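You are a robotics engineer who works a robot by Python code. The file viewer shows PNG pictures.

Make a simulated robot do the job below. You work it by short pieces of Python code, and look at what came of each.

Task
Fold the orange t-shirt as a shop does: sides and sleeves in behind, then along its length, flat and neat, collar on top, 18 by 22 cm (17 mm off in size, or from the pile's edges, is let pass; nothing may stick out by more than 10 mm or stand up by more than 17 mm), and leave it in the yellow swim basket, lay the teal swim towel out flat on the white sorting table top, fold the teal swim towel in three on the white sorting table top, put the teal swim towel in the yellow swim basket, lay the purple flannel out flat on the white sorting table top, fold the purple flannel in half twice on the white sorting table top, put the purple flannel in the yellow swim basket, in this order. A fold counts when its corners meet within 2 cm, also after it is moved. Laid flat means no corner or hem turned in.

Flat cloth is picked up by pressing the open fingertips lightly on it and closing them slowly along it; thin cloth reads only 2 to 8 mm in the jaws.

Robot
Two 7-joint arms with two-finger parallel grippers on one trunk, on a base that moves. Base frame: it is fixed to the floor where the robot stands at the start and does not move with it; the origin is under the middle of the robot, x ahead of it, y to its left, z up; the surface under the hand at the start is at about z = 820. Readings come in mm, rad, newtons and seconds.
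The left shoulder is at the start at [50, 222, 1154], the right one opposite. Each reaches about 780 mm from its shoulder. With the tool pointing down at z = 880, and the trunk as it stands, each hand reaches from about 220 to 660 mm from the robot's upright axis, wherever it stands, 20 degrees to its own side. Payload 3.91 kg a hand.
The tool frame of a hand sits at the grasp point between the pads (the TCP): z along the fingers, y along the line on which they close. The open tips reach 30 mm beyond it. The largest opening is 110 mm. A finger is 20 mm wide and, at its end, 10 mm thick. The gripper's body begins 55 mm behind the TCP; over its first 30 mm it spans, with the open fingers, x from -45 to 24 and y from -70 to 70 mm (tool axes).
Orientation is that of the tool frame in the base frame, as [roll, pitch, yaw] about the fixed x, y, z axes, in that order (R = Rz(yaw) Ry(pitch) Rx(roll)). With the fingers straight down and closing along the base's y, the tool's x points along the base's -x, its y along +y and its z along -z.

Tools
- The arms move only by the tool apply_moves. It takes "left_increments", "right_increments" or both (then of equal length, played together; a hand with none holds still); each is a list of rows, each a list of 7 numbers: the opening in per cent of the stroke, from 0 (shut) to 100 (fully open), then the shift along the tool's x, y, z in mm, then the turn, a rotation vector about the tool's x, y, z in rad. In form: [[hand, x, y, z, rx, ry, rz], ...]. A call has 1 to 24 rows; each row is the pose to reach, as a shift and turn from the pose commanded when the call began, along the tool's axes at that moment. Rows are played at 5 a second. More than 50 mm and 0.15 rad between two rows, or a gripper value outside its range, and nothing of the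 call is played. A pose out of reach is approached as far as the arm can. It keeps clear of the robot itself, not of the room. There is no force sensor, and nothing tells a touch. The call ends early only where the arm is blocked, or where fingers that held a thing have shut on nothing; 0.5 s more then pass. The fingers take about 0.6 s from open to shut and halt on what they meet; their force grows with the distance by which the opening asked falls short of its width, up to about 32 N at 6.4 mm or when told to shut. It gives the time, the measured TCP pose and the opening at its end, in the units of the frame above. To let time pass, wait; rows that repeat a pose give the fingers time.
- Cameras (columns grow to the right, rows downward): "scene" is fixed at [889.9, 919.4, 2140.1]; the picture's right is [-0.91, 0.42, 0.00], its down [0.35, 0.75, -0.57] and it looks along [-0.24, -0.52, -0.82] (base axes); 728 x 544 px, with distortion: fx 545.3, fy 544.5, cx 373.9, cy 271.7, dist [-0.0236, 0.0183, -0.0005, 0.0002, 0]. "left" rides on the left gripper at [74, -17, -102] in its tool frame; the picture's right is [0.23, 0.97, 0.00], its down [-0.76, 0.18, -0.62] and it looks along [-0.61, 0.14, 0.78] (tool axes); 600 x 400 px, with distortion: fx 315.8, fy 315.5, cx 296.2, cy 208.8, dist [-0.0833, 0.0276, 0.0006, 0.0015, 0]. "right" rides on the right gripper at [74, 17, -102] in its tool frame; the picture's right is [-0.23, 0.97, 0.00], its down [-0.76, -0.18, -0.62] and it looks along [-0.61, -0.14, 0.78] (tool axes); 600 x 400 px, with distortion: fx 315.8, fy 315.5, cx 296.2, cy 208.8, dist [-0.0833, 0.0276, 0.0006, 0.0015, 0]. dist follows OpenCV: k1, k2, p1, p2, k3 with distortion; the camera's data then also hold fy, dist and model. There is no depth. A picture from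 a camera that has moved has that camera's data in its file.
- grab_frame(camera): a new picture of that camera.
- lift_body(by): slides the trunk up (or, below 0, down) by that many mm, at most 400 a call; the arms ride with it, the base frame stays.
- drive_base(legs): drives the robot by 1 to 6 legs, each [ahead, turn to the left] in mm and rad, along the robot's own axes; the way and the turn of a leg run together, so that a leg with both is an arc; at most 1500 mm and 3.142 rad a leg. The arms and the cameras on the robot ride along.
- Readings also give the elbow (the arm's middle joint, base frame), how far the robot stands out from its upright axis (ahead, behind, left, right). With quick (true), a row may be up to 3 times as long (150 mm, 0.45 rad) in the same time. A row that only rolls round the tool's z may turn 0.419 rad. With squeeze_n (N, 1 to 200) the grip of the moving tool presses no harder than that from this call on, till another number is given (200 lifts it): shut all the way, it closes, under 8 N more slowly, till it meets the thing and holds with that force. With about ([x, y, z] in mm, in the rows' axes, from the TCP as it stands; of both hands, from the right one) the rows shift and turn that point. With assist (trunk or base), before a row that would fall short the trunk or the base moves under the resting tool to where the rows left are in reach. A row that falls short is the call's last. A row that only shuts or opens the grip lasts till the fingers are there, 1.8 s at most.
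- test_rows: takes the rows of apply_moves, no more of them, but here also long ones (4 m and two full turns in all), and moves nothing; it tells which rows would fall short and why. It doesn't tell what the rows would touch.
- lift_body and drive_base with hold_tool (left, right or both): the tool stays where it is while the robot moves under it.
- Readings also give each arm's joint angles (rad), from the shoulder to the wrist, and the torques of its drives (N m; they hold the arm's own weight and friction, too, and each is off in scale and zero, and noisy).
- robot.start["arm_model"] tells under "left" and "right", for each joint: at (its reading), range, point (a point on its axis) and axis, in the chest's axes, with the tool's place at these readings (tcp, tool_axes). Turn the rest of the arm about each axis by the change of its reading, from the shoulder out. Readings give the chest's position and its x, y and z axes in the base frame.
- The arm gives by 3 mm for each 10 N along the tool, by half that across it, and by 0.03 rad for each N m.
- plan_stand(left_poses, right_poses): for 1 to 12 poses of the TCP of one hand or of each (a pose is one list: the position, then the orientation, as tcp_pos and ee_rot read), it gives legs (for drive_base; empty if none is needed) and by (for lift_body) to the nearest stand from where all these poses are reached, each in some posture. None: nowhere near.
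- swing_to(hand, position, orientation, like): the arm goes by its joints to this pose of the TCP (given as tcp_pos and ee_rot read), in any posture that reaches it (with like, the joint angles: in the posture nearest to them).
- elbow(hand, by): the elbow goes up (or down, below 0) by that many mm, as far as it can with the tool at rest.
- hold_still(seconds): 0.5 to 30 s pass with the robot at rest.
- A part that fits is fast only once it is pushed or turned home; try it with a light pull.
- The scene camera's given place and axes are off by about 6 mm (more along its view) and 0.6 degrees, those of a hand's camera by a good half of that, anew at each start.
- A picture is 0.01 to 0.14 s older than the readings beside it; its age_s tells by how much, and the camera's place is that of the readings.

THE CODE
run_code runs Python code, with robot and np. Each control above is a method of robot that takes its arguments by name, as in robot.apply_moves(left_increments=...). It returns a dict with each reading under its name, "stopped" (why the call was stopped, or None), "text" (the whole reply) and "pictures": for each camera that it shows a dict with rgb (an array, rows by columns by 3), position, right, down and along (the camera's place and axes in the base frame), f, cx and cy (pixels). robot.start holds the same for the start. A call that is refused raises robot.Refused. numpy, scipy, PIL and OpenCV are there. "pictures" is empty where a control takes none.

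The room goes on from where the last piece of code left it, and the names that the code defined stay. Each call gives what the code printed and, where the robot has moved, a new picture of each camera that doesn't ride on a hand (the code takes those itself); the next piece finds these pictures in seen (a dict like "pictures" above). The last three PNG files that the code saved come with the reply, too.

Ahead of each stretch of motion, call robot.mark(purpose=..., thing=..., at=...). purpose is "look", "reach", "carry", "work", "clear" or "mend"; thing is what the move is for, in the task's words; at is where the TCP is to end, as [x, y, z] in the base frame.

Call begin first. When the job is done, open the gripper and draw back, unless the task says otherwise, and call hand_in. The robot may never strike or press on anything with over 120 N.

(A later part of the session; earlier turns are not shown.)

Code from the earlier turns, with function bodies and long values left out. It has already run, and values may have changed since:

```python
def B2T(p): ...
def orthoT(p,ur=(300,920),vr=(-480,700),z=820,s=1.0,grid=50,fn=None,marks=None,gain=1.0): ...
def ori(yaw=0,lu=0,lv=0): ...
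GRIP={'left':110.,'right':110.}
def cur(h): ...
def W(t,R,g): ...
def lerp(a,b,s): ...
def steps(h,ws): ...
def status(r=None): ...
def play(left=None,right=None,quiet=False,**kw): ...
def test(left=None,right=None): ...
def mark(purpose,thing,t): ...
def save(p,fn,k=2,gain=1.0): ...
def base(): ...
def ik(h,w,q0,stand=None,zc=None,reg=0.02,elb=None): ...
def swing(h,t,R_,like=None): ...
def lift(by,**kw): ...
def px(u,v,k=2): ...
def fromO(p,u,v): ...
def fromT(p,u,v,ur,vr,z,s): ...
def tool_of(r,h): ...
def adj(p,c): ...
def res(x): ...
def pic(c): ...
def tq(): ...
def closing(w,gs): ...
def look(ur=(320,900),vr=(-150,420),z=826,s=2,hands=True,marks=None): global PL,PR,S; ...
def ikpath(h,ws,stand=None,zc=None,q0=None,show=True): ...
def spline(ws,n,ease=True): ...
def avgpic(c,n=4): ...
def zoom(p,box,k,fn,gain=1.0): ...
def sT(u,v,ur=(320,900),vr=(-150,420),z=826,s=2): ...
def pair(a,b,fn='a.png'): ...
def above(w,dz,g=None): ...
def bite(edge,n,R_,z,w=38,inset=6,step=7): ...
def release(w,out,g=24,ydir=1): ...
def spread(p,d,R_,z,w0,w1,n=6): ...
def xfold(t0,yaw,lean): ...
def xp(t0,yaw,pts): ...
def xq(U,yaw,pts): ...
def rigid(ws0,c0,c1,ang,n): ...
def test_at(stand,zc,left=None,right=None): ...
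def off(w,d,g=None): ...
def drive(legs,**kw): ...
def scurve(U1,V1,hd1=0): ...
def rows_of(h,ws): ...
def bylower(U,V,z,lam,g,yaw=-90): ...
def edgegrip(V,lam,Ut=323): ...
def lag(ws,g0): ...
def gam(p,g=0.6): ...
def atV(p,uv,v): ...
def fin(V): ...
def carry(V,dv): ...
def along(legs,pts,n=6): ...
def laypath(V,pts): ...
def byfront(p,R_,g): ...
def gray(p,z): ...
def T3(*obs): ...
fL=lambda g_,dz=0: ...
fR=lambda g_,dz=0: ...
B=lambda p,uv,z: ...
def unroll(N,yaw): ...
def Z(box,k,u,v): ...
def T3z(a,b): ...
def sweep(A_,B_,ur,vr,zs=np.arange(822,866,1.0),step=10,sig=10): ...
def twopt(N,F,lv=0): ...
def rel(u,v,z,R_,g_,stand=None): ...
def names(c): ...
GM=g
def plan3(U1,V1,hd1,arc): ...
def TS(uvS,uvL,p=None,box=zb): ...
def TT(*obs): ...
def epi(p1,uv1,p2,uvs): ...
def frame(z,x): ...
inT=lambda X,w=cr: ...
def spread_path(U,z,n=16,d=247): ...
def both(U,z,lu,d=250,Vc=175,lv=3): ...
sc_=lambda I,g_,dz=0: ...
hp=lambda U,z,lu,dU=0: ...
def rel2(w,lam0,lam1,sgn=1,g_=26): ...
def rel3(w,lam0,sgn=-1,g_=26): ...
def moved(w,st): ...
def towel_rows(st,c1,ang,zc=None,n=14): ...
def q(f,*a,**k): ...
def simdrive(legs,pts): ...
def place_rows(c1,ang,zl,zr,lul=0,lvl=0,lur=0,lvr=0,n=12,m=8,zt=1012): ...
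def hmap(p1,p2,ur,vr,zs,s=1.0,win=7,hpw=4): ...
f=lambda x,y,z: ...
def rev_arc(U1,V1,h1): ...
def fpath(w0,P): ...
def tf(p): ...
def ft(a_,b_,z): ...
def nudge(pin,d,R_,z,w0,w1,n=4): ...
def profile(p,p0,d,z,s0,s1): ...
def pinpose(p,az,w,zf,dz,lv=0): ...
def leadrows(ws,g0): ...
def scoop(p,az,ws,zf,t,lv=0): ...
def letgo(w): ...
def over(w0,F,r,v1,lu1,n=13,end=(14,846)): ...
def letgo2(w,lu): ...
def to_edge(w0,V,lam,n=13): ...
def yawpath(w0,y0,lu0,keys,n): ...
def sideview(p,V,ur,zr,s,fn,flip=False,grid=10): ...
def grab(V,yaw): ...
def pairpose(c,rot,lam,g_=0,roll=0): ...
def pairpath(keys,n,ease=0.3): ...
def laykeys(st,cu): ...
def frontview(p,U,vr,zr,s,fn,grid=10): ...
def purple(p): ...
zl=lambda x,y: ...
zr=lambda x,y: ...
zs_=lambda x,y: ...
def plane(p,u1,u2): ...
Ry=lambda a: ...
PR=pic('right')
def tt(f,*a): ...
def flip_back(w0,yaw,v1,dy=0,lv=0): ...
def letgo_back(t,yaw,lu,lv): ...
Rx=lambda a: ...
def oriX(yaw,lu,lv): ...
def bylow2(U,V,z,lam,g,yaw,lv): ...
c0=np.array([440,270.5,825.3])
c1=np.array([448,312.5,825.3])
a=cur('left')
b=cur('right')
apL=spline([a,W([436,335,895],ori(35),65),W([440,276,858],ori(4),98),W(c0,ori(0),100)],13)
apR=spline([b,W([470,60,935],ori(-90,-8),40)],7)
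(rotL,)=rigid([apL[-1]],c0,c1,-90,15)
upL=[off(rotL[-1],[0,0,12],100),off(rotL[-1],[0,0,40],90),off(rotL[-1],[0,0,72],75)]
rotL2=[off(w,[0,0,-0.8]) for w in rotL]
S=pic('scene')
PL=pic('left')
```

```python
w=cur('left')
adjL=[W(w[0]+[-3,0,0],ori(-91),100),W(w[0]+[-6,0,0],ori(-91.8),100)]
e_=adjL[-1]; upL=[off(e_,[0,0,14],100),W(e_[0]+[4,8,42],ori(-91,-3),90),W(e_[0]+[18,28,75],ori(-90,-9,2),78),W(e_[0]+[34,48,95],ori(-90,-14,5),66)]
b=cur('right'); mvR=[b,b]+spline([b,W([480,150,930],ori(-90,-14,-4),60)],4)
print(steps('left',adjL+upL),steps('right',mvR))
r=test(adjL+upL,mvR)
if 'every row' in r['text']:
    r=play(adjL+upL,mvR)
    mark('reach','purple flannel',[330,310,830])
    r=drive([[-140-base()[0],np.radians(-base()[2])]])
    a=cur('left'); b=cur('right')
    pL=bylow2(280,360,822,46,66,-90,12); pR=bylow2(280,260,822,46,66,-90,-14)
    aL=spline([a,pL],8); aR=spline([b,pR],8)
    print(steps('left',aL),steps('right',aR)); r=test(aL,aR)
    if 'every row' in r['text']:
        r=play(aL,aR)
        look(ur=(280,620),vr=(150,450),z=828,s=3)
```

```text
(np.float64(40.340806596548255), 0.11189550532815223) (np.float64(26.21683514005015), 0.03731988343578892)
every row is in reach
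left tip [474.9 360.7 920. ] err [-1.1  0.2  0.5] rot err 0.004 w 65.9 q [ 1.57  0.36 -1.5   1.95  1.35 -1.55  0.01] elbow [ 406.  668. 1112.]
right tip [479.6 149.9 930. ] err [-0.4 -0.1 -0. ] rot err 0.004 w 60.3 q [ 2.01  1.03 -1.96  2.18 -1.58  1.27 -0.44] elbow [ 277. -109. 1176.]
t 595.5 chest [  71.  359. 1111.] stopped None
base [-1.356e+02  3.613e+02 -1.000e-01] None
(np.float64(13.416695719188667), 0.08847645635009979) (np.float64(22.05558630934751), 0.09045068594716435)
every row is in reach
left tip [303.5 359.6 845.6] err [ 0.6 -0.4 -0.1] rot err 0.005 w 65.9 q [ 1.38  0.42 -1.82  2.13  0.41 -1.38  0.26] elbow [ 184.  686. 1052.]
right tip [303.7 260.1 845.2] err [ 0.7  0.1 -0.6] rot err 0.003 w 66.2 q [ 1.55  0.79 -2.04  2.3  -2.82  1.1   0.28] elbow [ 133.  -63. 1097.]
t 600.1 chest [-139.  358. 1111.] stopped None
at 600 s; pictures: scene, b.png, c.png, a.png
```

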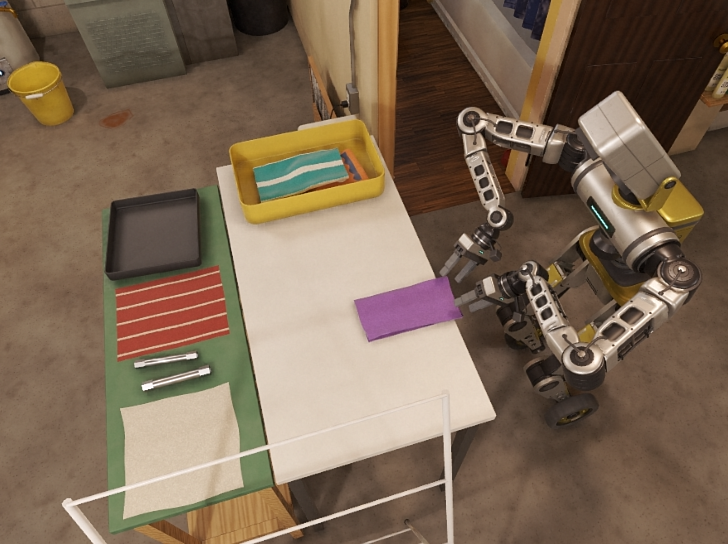

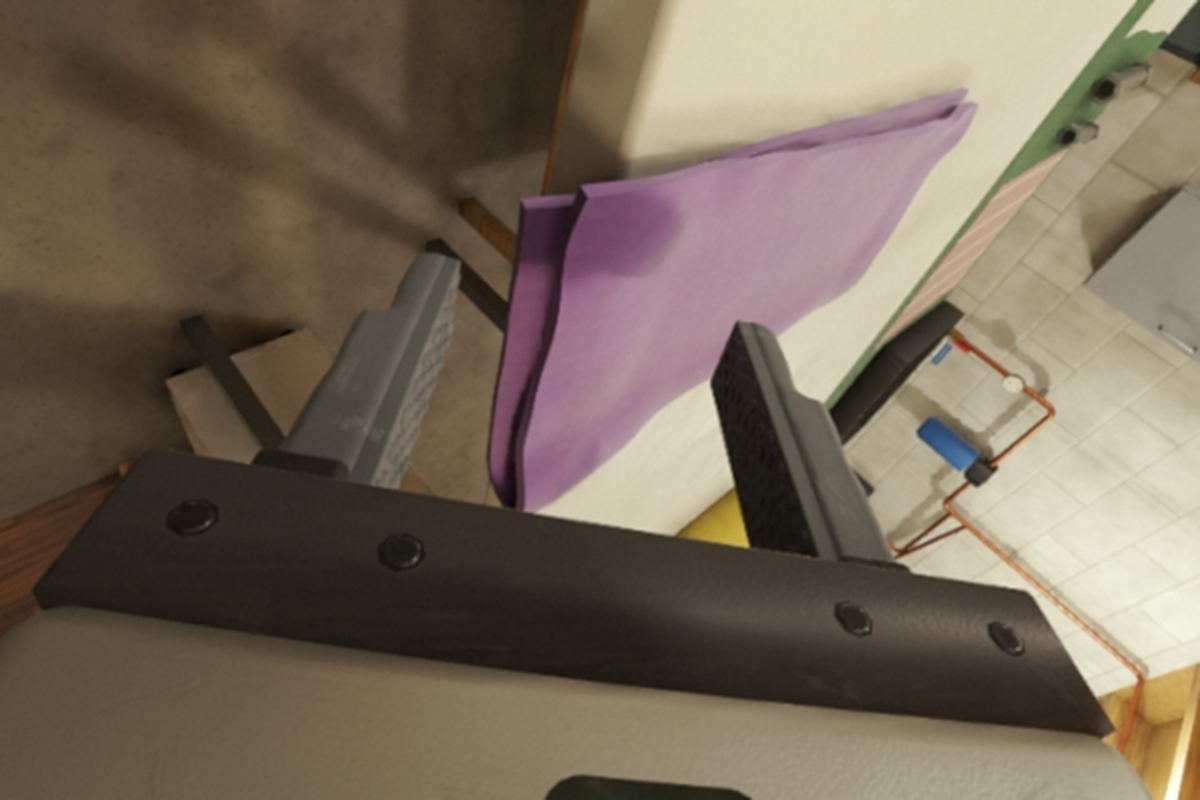

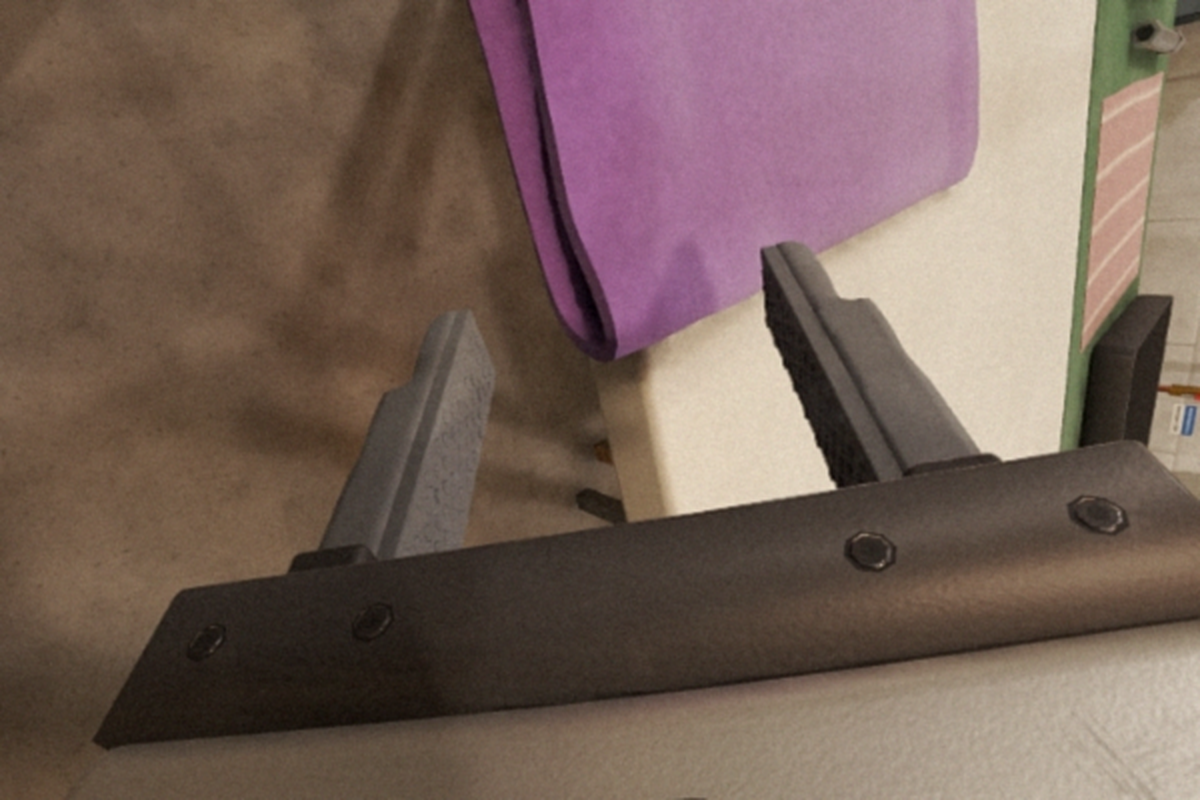

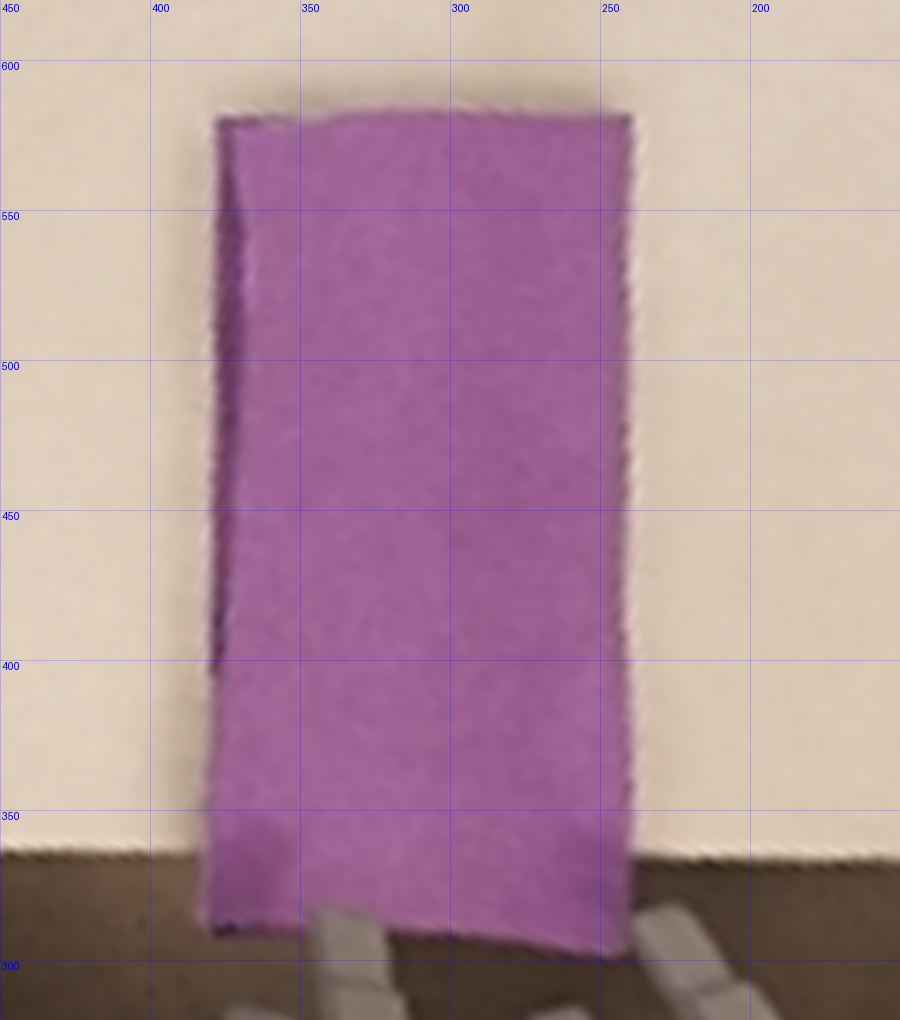

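```python
Sa=avgpic('scene',5)
zoom(GM(Sa,0.8),(425,268,475,330),14,'a.png')
sideview(GM(PL,0.7),380,(285,365),(795,855),9,'b.png',grid=5)
sideview(GM(PR,0.7),245,(285,365),(795,855),9,'c.png',grid=5)
print('far bottom',B(PL,(964,90),824),'far top',B(PL,(976,105),828),'far fold',B(PR,(968,176),826),B(PL,(862,275),828))
print('near loop',T3((PR,(604,358)),(PL,(508,506))))
```

```text
far bottom [574.7 377.4 824. ] far top [598.3 368.7 828. ] far fold [595. 237. 826.] [602.2 251.3 828. ]
near loop (array([309.1, 244.7, 829.3]), array([1.3, 1.3]))
at 600 s; pictures: a.png, b.png, c.png
```

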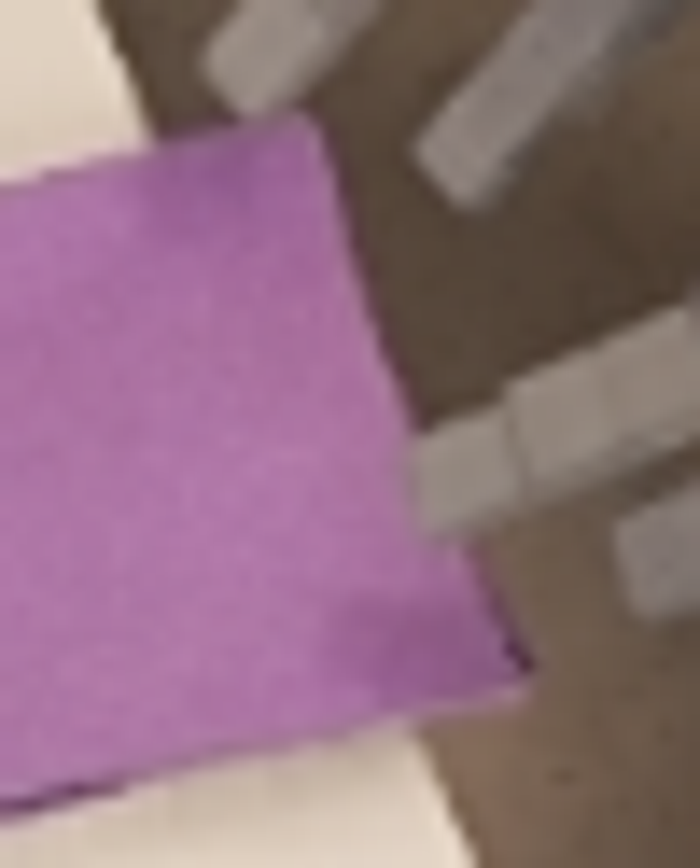

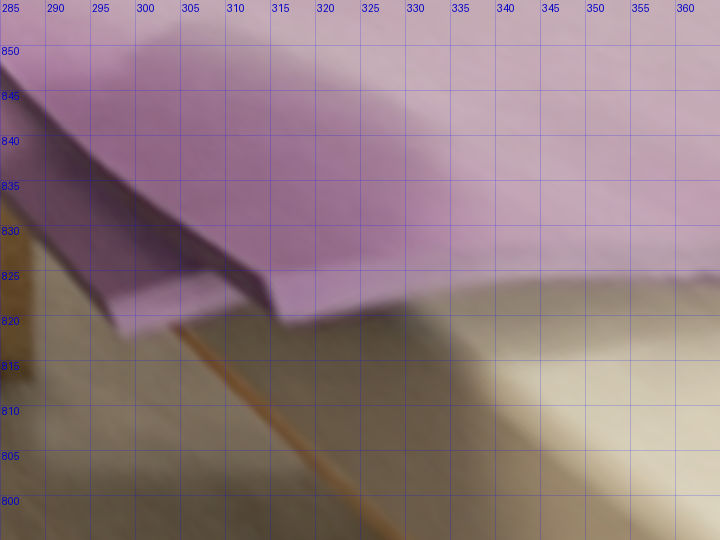

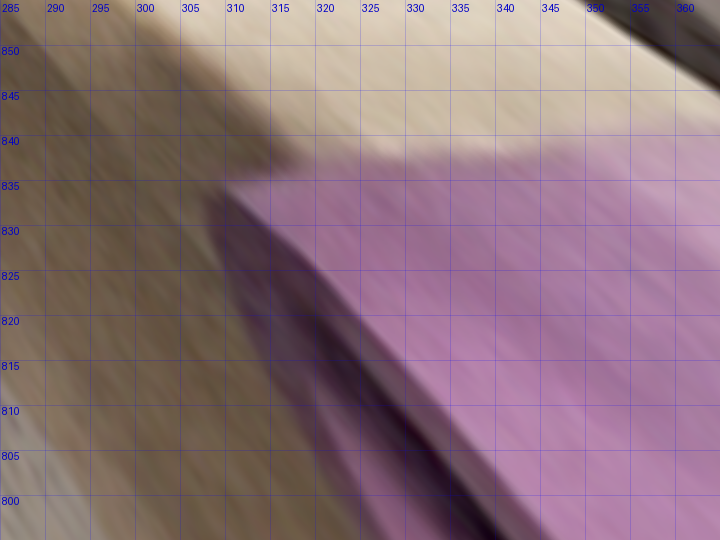

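```python
def grab2(V,yaw,lv,dU=0):
    P_=[(298,809,72),(316,795,72),(324,802,60),(329,813,44),(330.5,820,30),(331,824,18),(331.5,826,9)]
    ws=[bylow2(u+dU,V,z,46,g,yaw,lv) for u,z,g in P_]
    out=leadrows(ws,70); out[-1]=off(out[-1],[0,0,1.2],0); out.append(off(out[-1],[0,0,2],0)); return out
gL=grab2(360,-90,12); gR=grab2(261,-90,-14)
print(steps('left',gL),steps('right',gR))
r=test(gL,gR)
if 'every row' in r['text']:
    r=play(gL,gR)
    look(ur=(280,620),vr=(150,450),z=828,s=3)
```

```text
(np.float64(22.82355361426344), 3.322396007659871e-16) (np.float64(22.84545030379479), 2.954659111860619e-16)
every row is in reach
left tip [335.3 360.  832.3] err [ 0.7 -0.  -0.1] rot err 0.003 w 5.2 q [ 1.38  0.42 -1.83  2.02  0.41 -1.26  0.22] elbow [ 184.  686. 1052.]
right tip [335.2 261.6 832. ] err [ 0.5  0.6 -0.4] rot err 0.001 w 5.5 q [ 1.52  0.76 -2.02  2.17 -2.81  1.02  0.25] elbow [ 140.  -55. 1091.]
t 602.3 chest [-139.  358. 1110.] stopped None
at 602 s; pictures: scene, b.png, c.png, a.png
```

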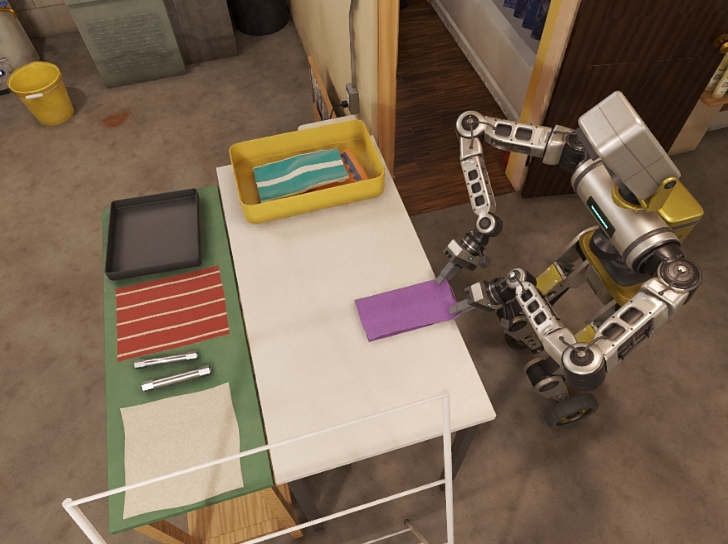

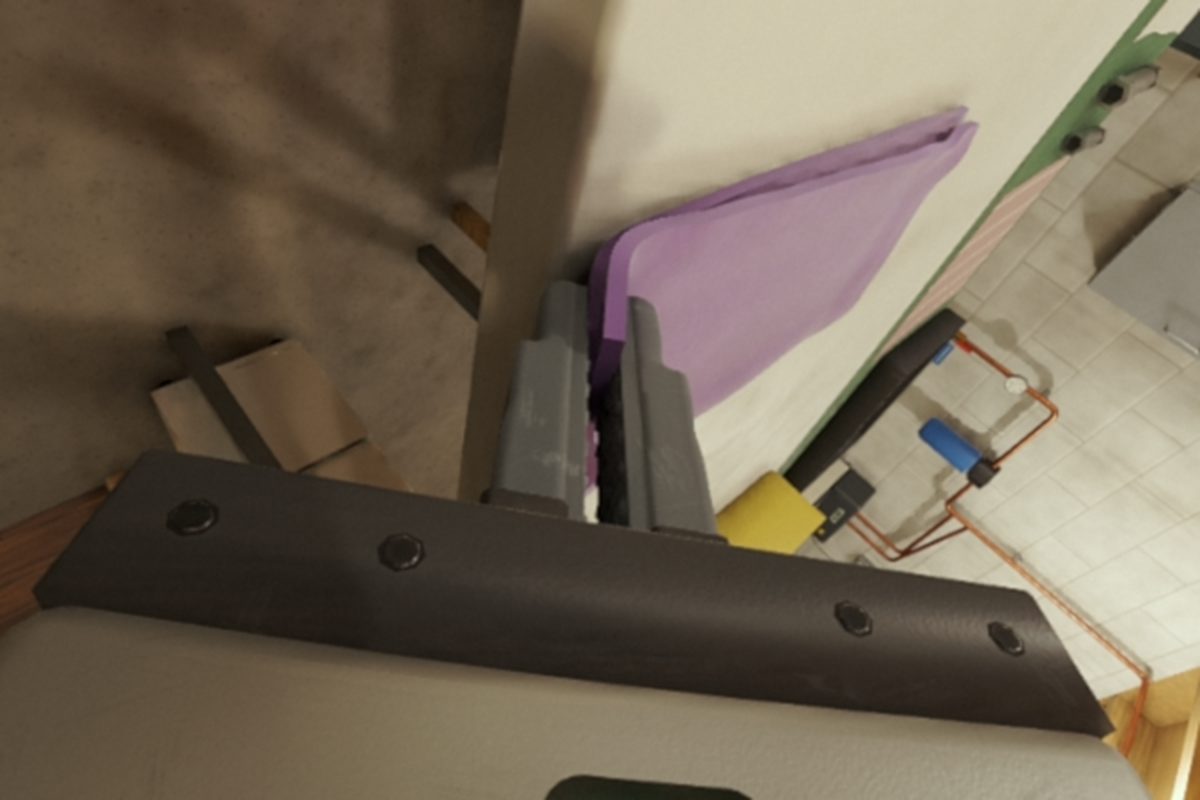

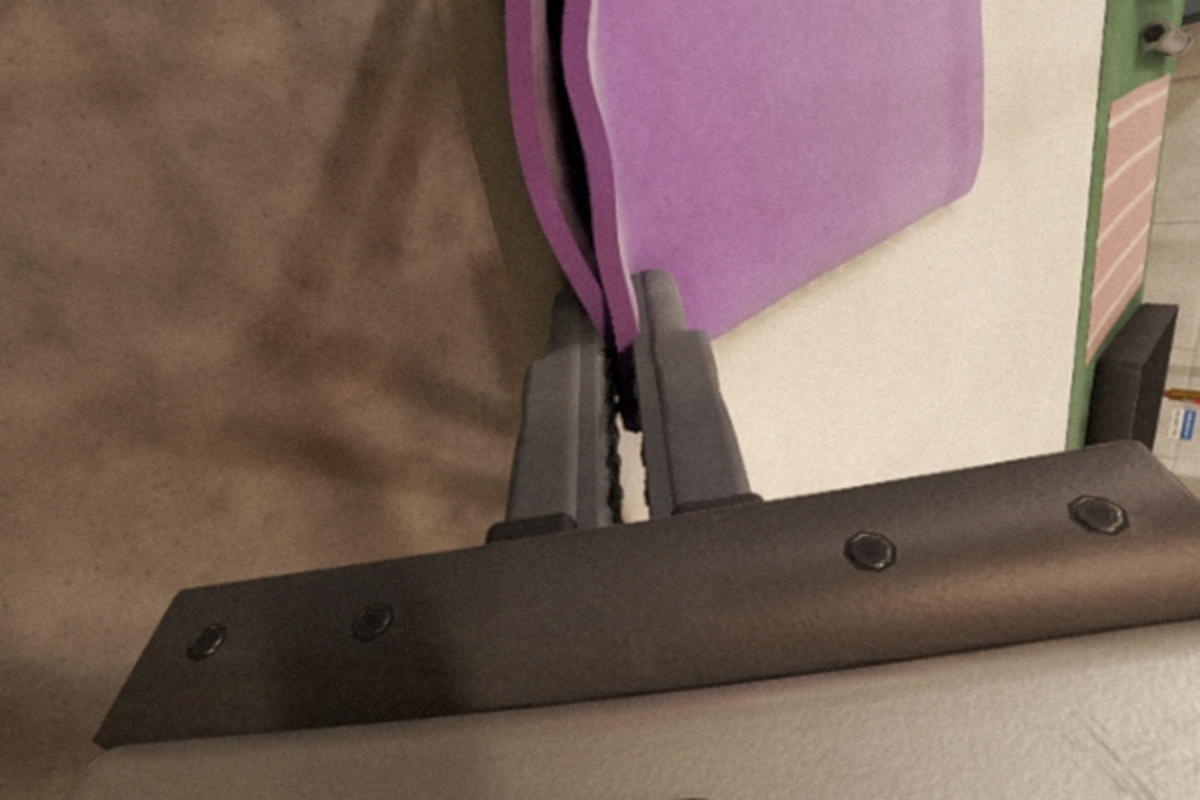

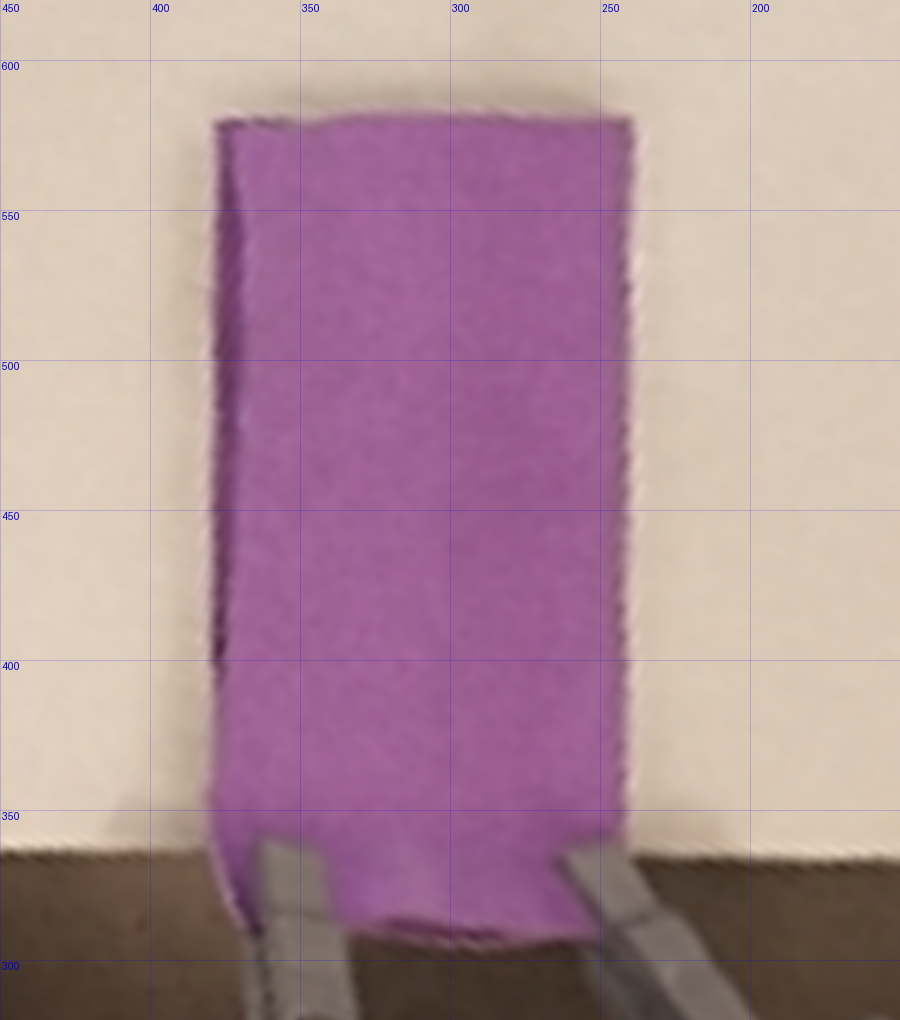

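```python
def pair2(u,z,lu,vl=360,vr=261,du=0,g=0): return W([u,vl,z],oriX(-90,lu,12),g),W([u+du,vr,z],oriX(-90,lu,-14),g)
ks=[pair2(348,868,-37),pair2(390,916,-17),pair2(446,938,-2)]
uL=spline([cur('left')]+[k[0] for k in ks],10); uR=spline([cur('right')]+[k[1] for k in ks],10)
print(steps('left',uL),steps('right',uR))
r=test(uL,uR)
ks2=[pair2(446,938,-2),pair2(500,918,8),pair2(535,882,14),pair2(556,850,18),pair2(586,860,8)]
print(tt(test_at,(50,361,0),1111,[uL[4]]+[k[0] for k in ks2],[uR[4]]+[k[1] for k in ks2]))
if 'every row' in r['text']:
    mark('work','purple flannel',[556,310,850])
    r=play(uL,uR)
    look(ur=(280,680),vr=(150,450),z=828,s=2.5)
```

```text
(np.float64(21.85519216696556), 0.10266748084722531) (np.float64(21.832367282961513), 0.10266748084722536)
every row is in reach
right hand would fall short: row 1 (row 1: joint 4 at its end (1 is at the shoulder); short by 35.0 mm and 0.087 rad; another posture of the arm reaches the last pose; wi
left tip [447.3 360.1 938.4] err [1.3 0.1 0.4] rot err 0.002 w 5.2 q [ 1.61  0.05 -1.47  0.76  1.66 -1.51 -0.87] elbow [ 209.  577. 1125.]
right tip [447.  261.3 937.2] err [ 1.   0.3 -0.8] rot err 0.007 w 5.5 q [ 1.75  0.34 -1.8   0.99 -1.15  1.36 -0.98] elbow [ 194.   55. 1159.]
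t 605.0 chest [-139.  359. 1111.] stopped None
at 605 s; pictures: scene, b.png, c.png, a.png
```

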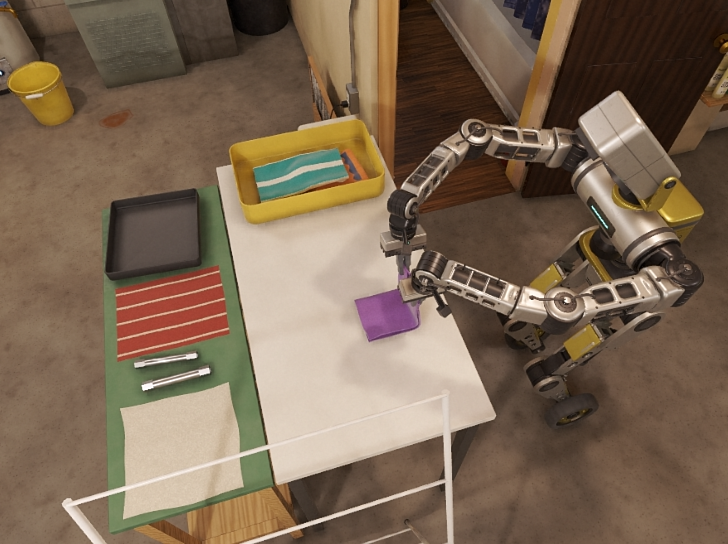

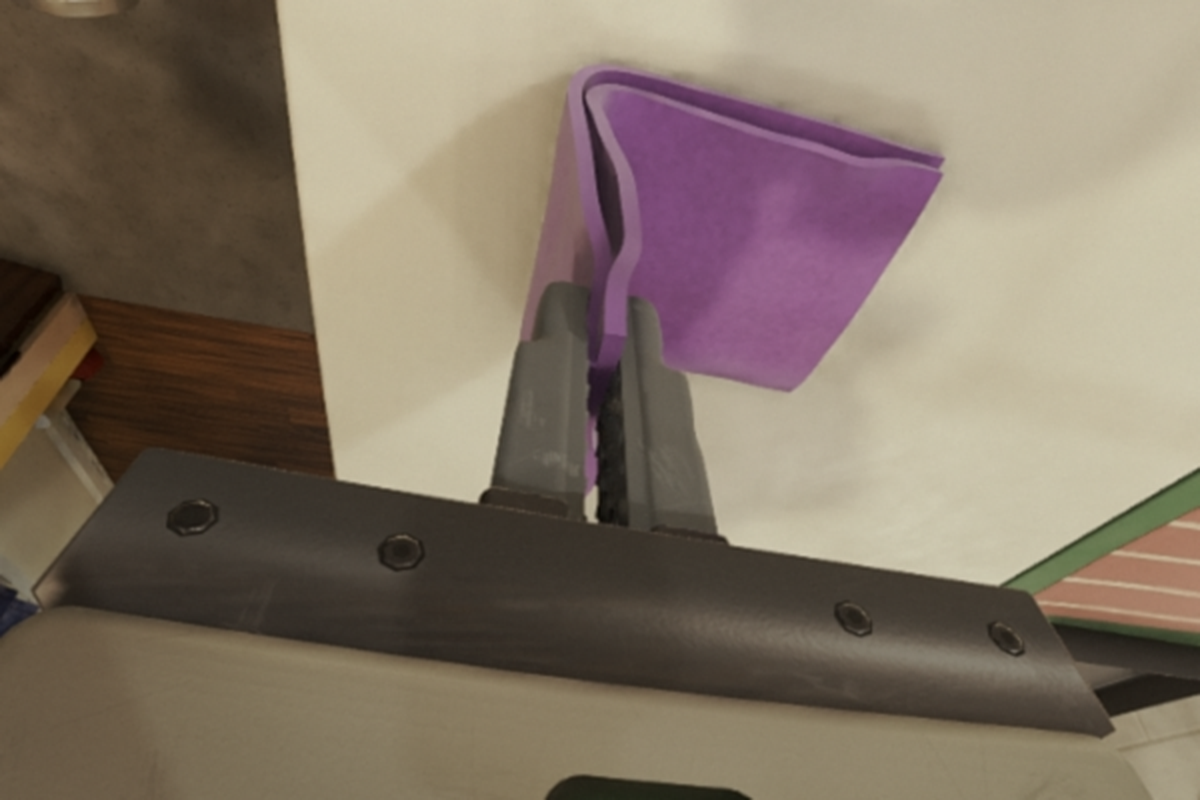

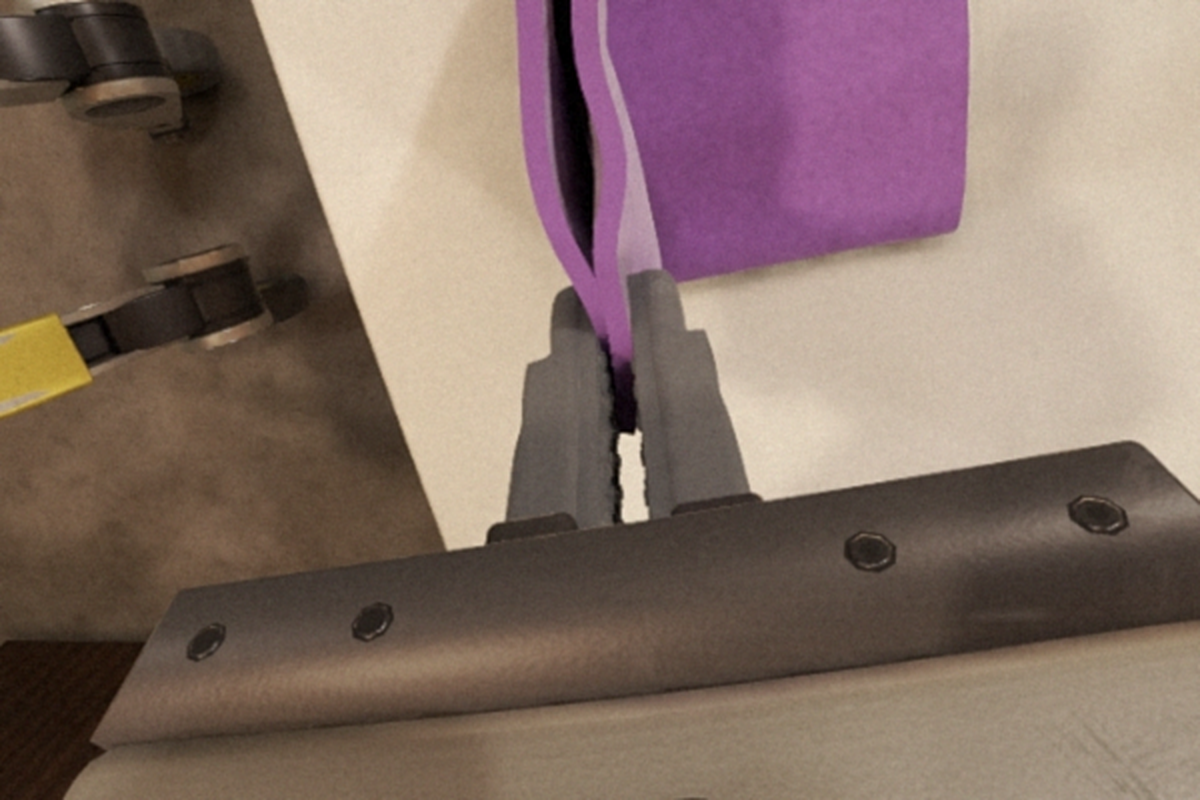

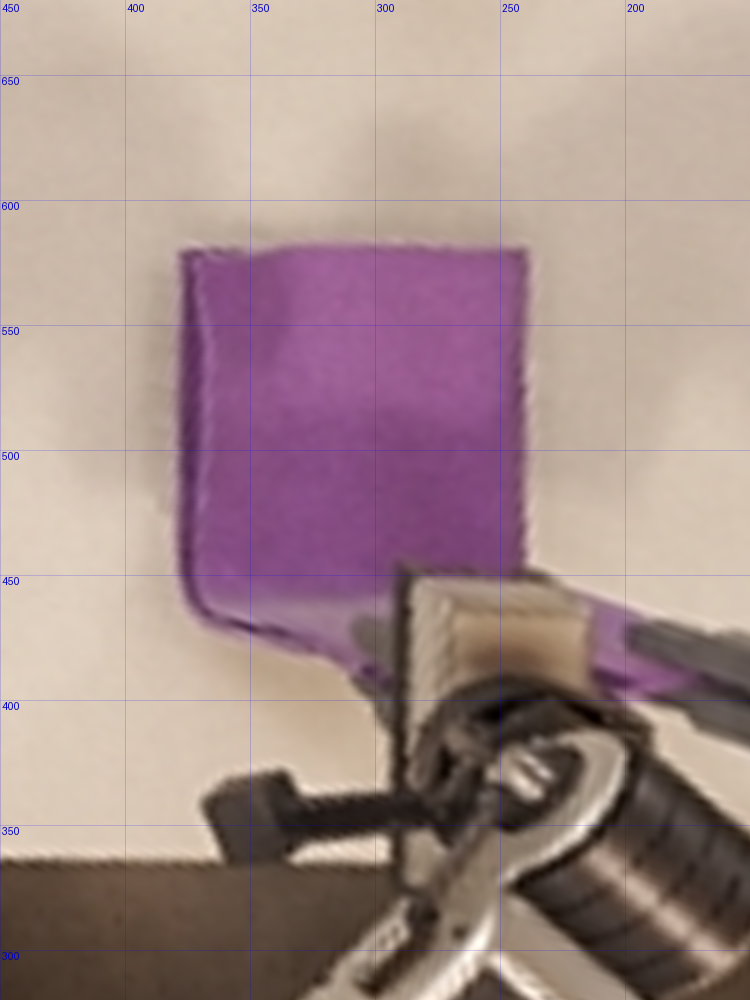

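```python
print('far bottom',B(PL,(943,159),824),'far top',B(PL,(942,173),829),'far fold',B(PR,(959,230),827),B(PL,(792,390),829))
res_=tt(test_at,(30,361,0),1111,[k[0] for k in ks2],[k[1] for k in ks2]); print(res_)
if 'every row' in res_:
    r=drive([[166,0]],hold_tool='both'); status()
    print(cur('left')[0],cur('right')[0],GRIP)
    ks=[pair2(498,919,7),pair2(530,888,13),pair2(543,866,16)]
    uL=spline([cur('left')]+[k[0] for k in ks],8); uR=spline([cur('right')]+[k[1] for k in ks],8)
    print(steps('left',uL),steps('right',uR))
    r=test(uL,uR)
    if 'every row' in r['text']:
        r=play(uL,uR)
    look(ur=(380,640),vr=(200,420),z=828,s=4)
```

```text
far bottom [580. 376. 824.] far top [579.8 372.7 829. ] far fold [583.3 237.5 827. ] [580.6 243.2 829. ]
every row is in reach
base [ 24.9 357.6  -0. ] None
left tip [444.8 359.8 938. ] err [0. 0. 0.] rot err 0.0 w 5.2 q [ 1.62  0.41 -1.49  1.75  1.65 -1.44 -0.22] elbow [ 355.  681. 1126.]
right tip [444.  260.7 937.7] err [0. 0. 0.] rot err 0.0 w 5.5 q [ 1.92  0.72 -1.87  1.91 -1.26  1.19 -0.46] elbow [ 300.  -45. 1187.]
t 609.1 chest [  25.  359. 1111.] stopped None
[444.77079516 359.82192754 937.98289096] [443.9993738  260.68488853 937.73730991] {'left': 0.0, 'right': 0.0}
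(np.float64(21.09191867912726), 0.05087844683782617) (np.float64(21.159158437155508), 0.05122297231215644)
every row is in reach
left tip [543.7 359.8 866. ] err [ 0.7 -0.2 -0. ] rot err 0.006 w 5.2 q [ 1.47  0.06 -1.48  0.77  1.78 -1.62 -0.83] elbow [ 372.  578. 1081.]
right tip [543.7 261.7 865.7] err [ 0.7  0.7 -0.3] rot err 0.006 w 5.5 q [ 1.62  0.34 -1.83  1.   -1.03  1.47 -0.96] elbow [ 363.   55. 1120.]
t 611.2 chest [  25.  359. 1111.] stopped None
at 612 s; pictures: scene, b.png, c.png, a.png
```

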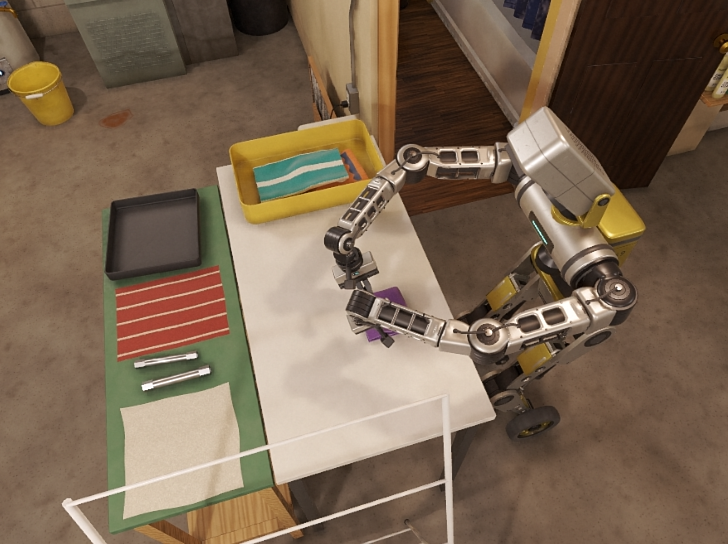

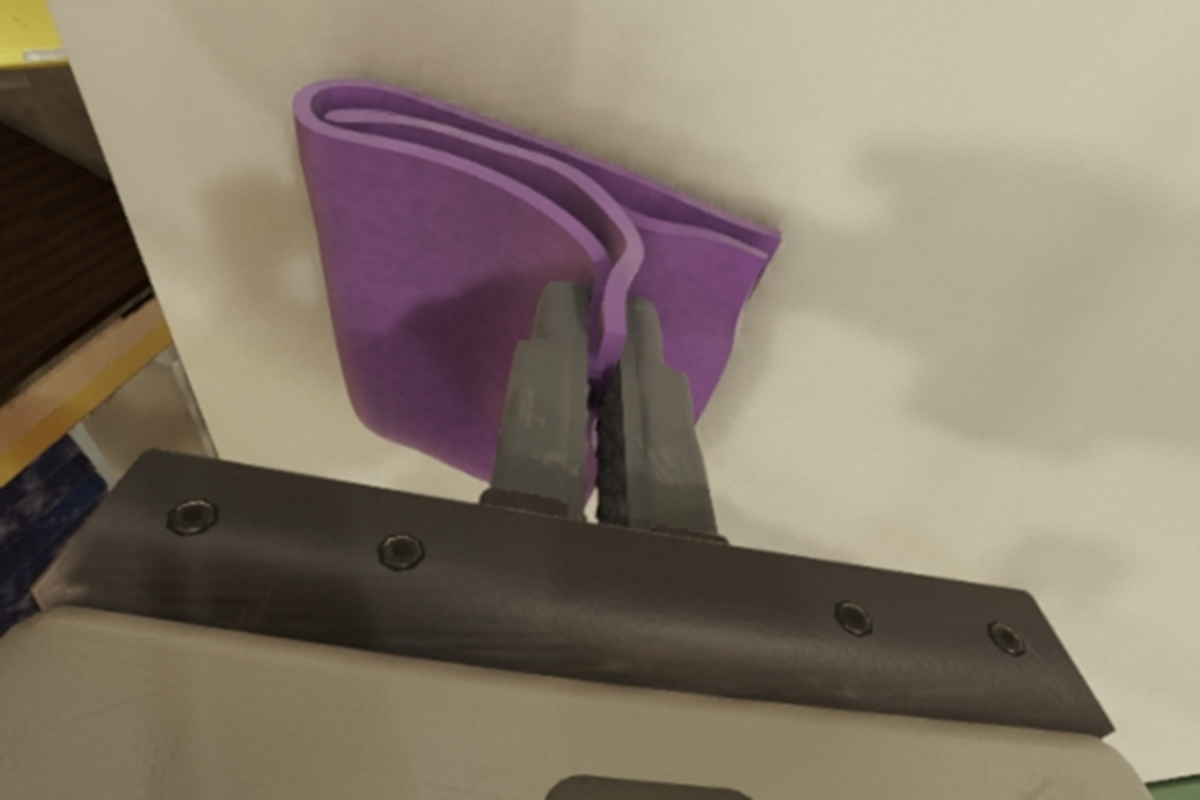

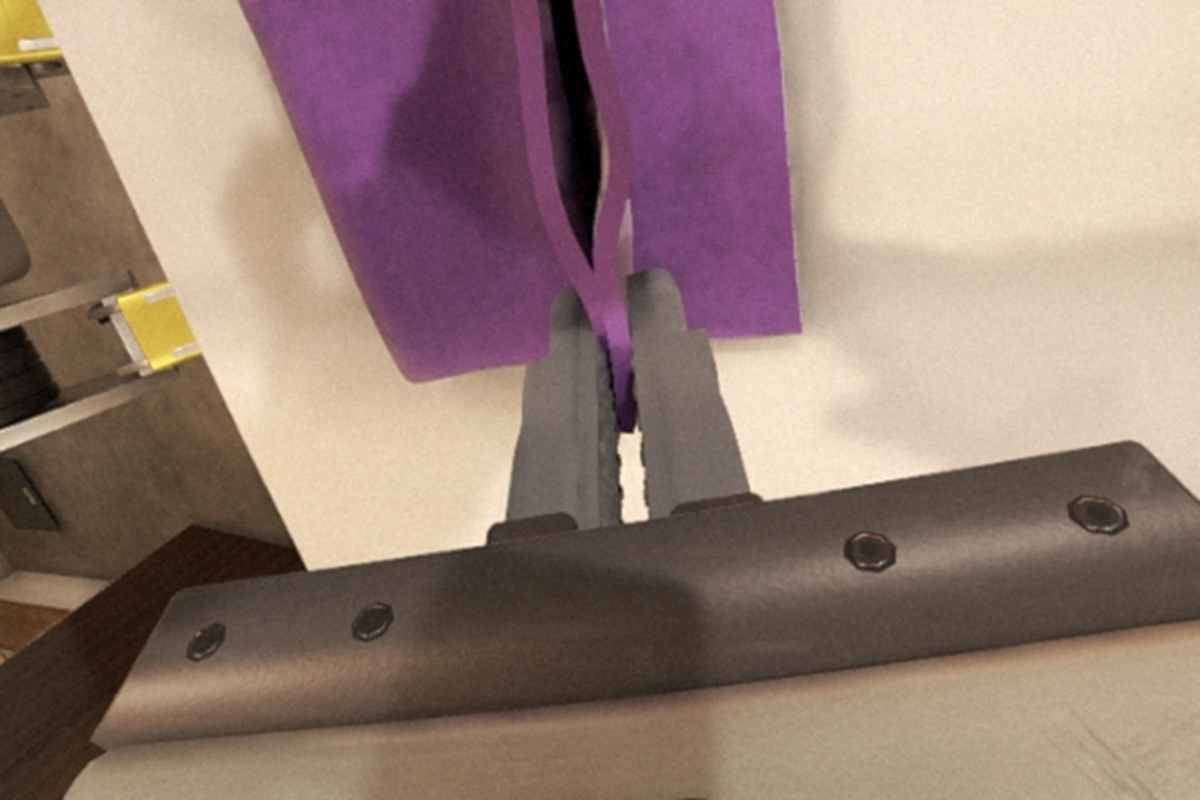

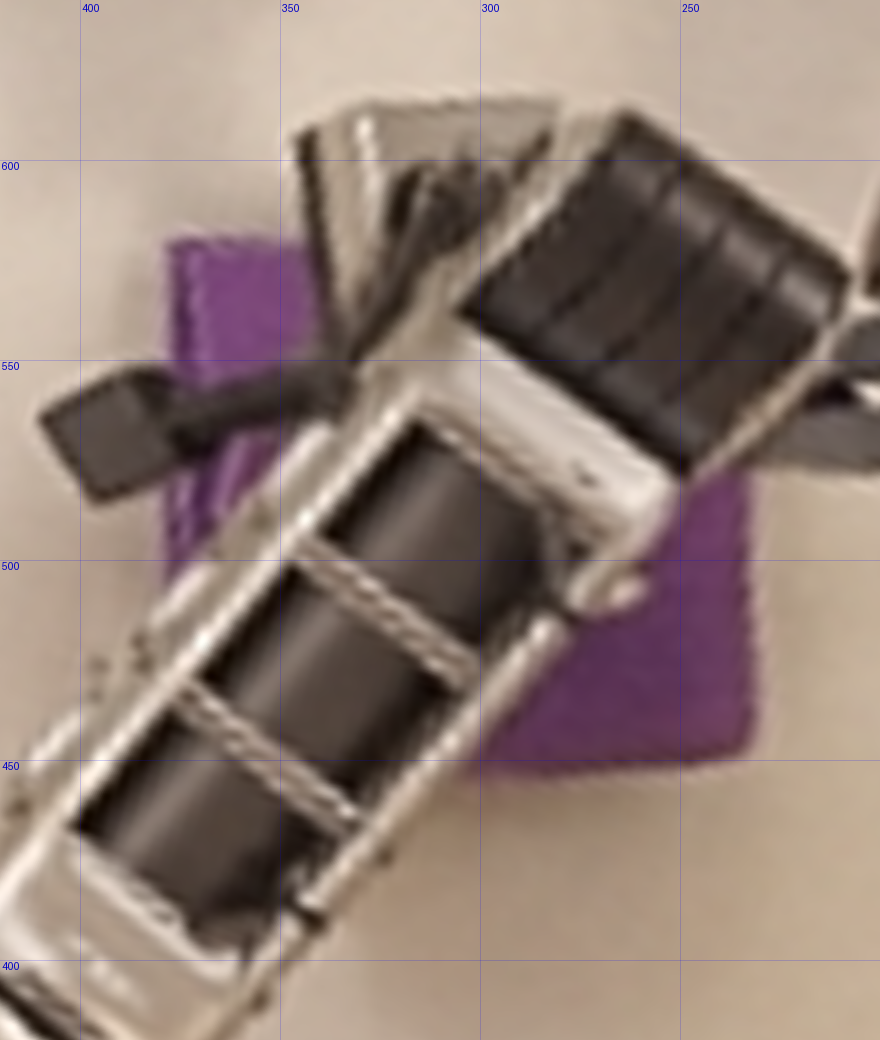

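```python
PLa=avgpic('left',5); PRa=avgpic('right',5)
sideview(GM(PLa,0.7),376,(430,600),(810,905),7,'b.png',grid=10)
zoom(GM(PLa,0.6),(270,110,350,210),9,'c.png')
print('far bottom',B(PLa,(781,233),824),'far top',B(PLa,(769,257),829),'far fold',B(PRa,(801,332),827),'fold2 R',B(PRa,(408,380),838))
# held corners in the plane of the jaws
def injaw(p,h,uv,dy=0):
    t=cur(h); cam=B2T(np.array(p['position'])); d=B(p,uv,700)-cam; y=t[1][:,1]; s_=((t[0]-cam)@y+dy)/(d@y); X=cam+d*s_; return ((X-t[0])@t[1]).round(1),X.round(1)
tl=cur('left')
for V in (372,378,384):
    cam=B2T(np.array(PLa['position'])); d=B(PLa,(615,336),700)-cam; X=cam+d*(V-cam[1])/d[1]; print(V,X.round(1),((X-tl[0])@tl[1]).round(1))
tr_=cur('right')
for V in (240,245,250):
    cam=B2T(np.array(PRa['position'])); d=B(PRa,(627,432),700)-cam; X=cam+d*(V-cam[1])/d[1]; print(V,X.round(1),((X-tr_[0])@tr_[1]).round(1))
```

```text
far bottom [579.4 378.4 824. ] far top [578.9 373.3 829. ] far fold [582.5 238.6 827. ] fold2 R [455.  239.6 838. ]
372 [550.7 372.  880. ] [  8.5   3.5 -17.8]
378 [551.2 378.  886.8] [ 13.    2.1 -25.5]
384 [551.7 384.  893.5] [ 17.5   0.7 -33.2]
240 [547.2 240.  884.8] [-15.7  -1.2 -23.7]
245 [550.9 245.  894.3] [ -8.4  -0.2 -32.4]
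250 [554.6 250.  903.8] [ -1.1   0.7 -41. ]
at 612 s; pictures: b.png, c.png
```

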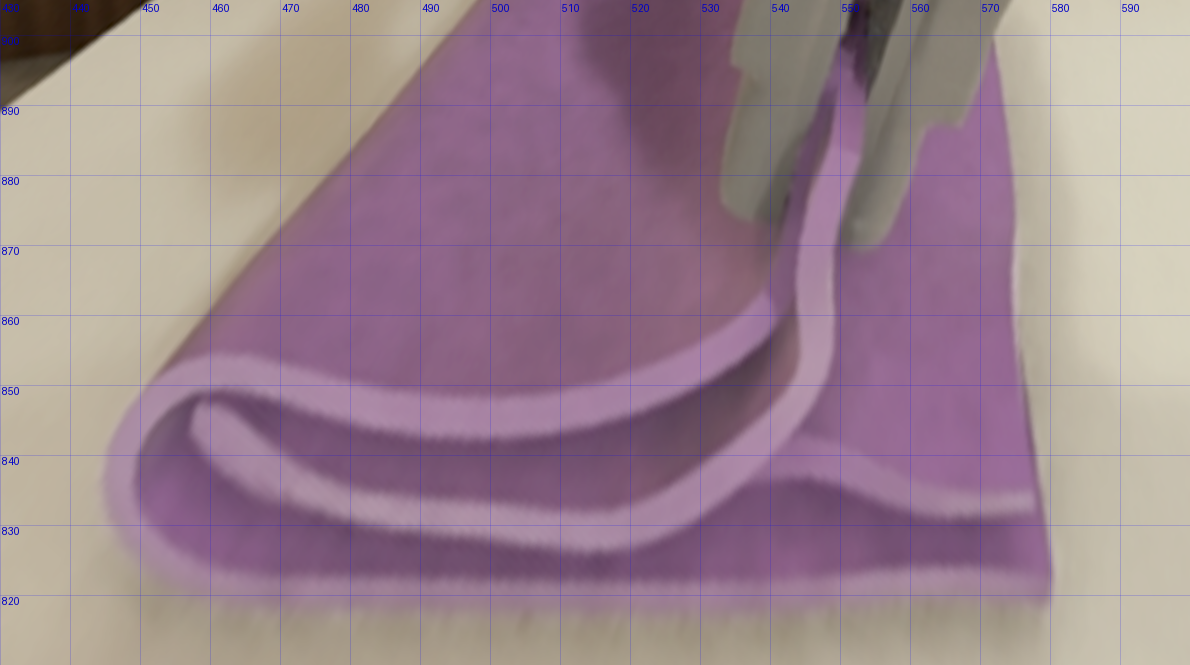

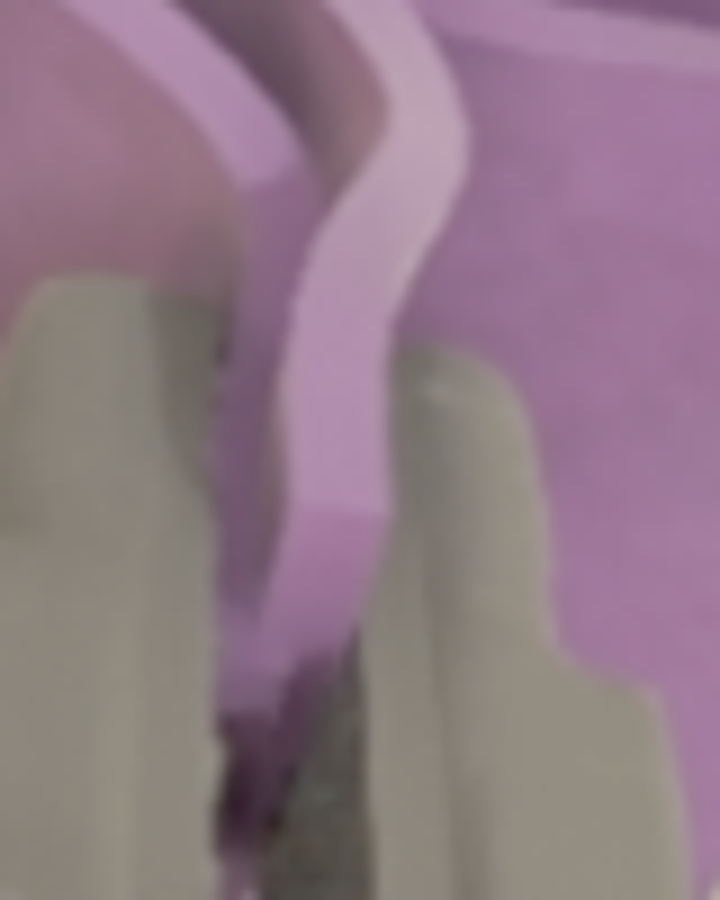

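```python
def pr(u,z,lu,g,du=2,dz=1.5,sp=0): return W([u,359.5+sp,z],oriX(-90,lu,12),g),W([u+du,260-sp,z+dz],oriX(-90,lu,-14),g)
dn=[pr(547,858,18,0),pr(549.5,853,19,0)]
lg=[pr(550.5,855,19,16),pr(556,857,17,23),pr(565,860,13,23),pr(573,867,9,23),pr(575,884,5,23,sp=3),pr(562,908,1,26,sp=12),pr(535,922,0,34,sp=24)]
Ld=[x[0] for x in dn]; Rd=[x[1] for x in dn]; Lg=[x[0] for x in lg]; Rg=[x[1] for x in lg]
print(steps('left',Ld+Lg),steps('right',Rd+Rg))
r=test(Ld+Lg,Rd+Rg)
if 'every row' in r['text']:
    r=play(Ld,Rd,quiet=True)
    mark('clear','purple flannel',[535,310,922])
    r=play(Lg,Rg)
    look(ur=(380,640),vr=(200,420),z=834,s=4)
```

```text
(np.float64(33.12163199692321), 0.06981317007977322) (np.float64(33.118202127680895), 0.06981317007977322)
every row is in reach
left tip [534.2 383.3 922.4] err [-0.8 -0.2  0.4] rot err 0.006 w 34.4 q [ 1.61  0.34 -1.53  1.34  1.7  -1.45 -0.57] elbow [ 362.  661. 1120.]
right tip [537.4 235.9 923.4] err [ 0.4 -0.1 -0.1] rot err 0.004 w 34.4 q [ 1.83  0.59 -1.87  1.45 -1.16  1.27 -0.8 ] elbow [ 326.  -12. 1169.]
t 615.0 chest [  25.  359. 1109.] stopped None
at 615 s; pictures: scene, b.png, c.png, a.png
```

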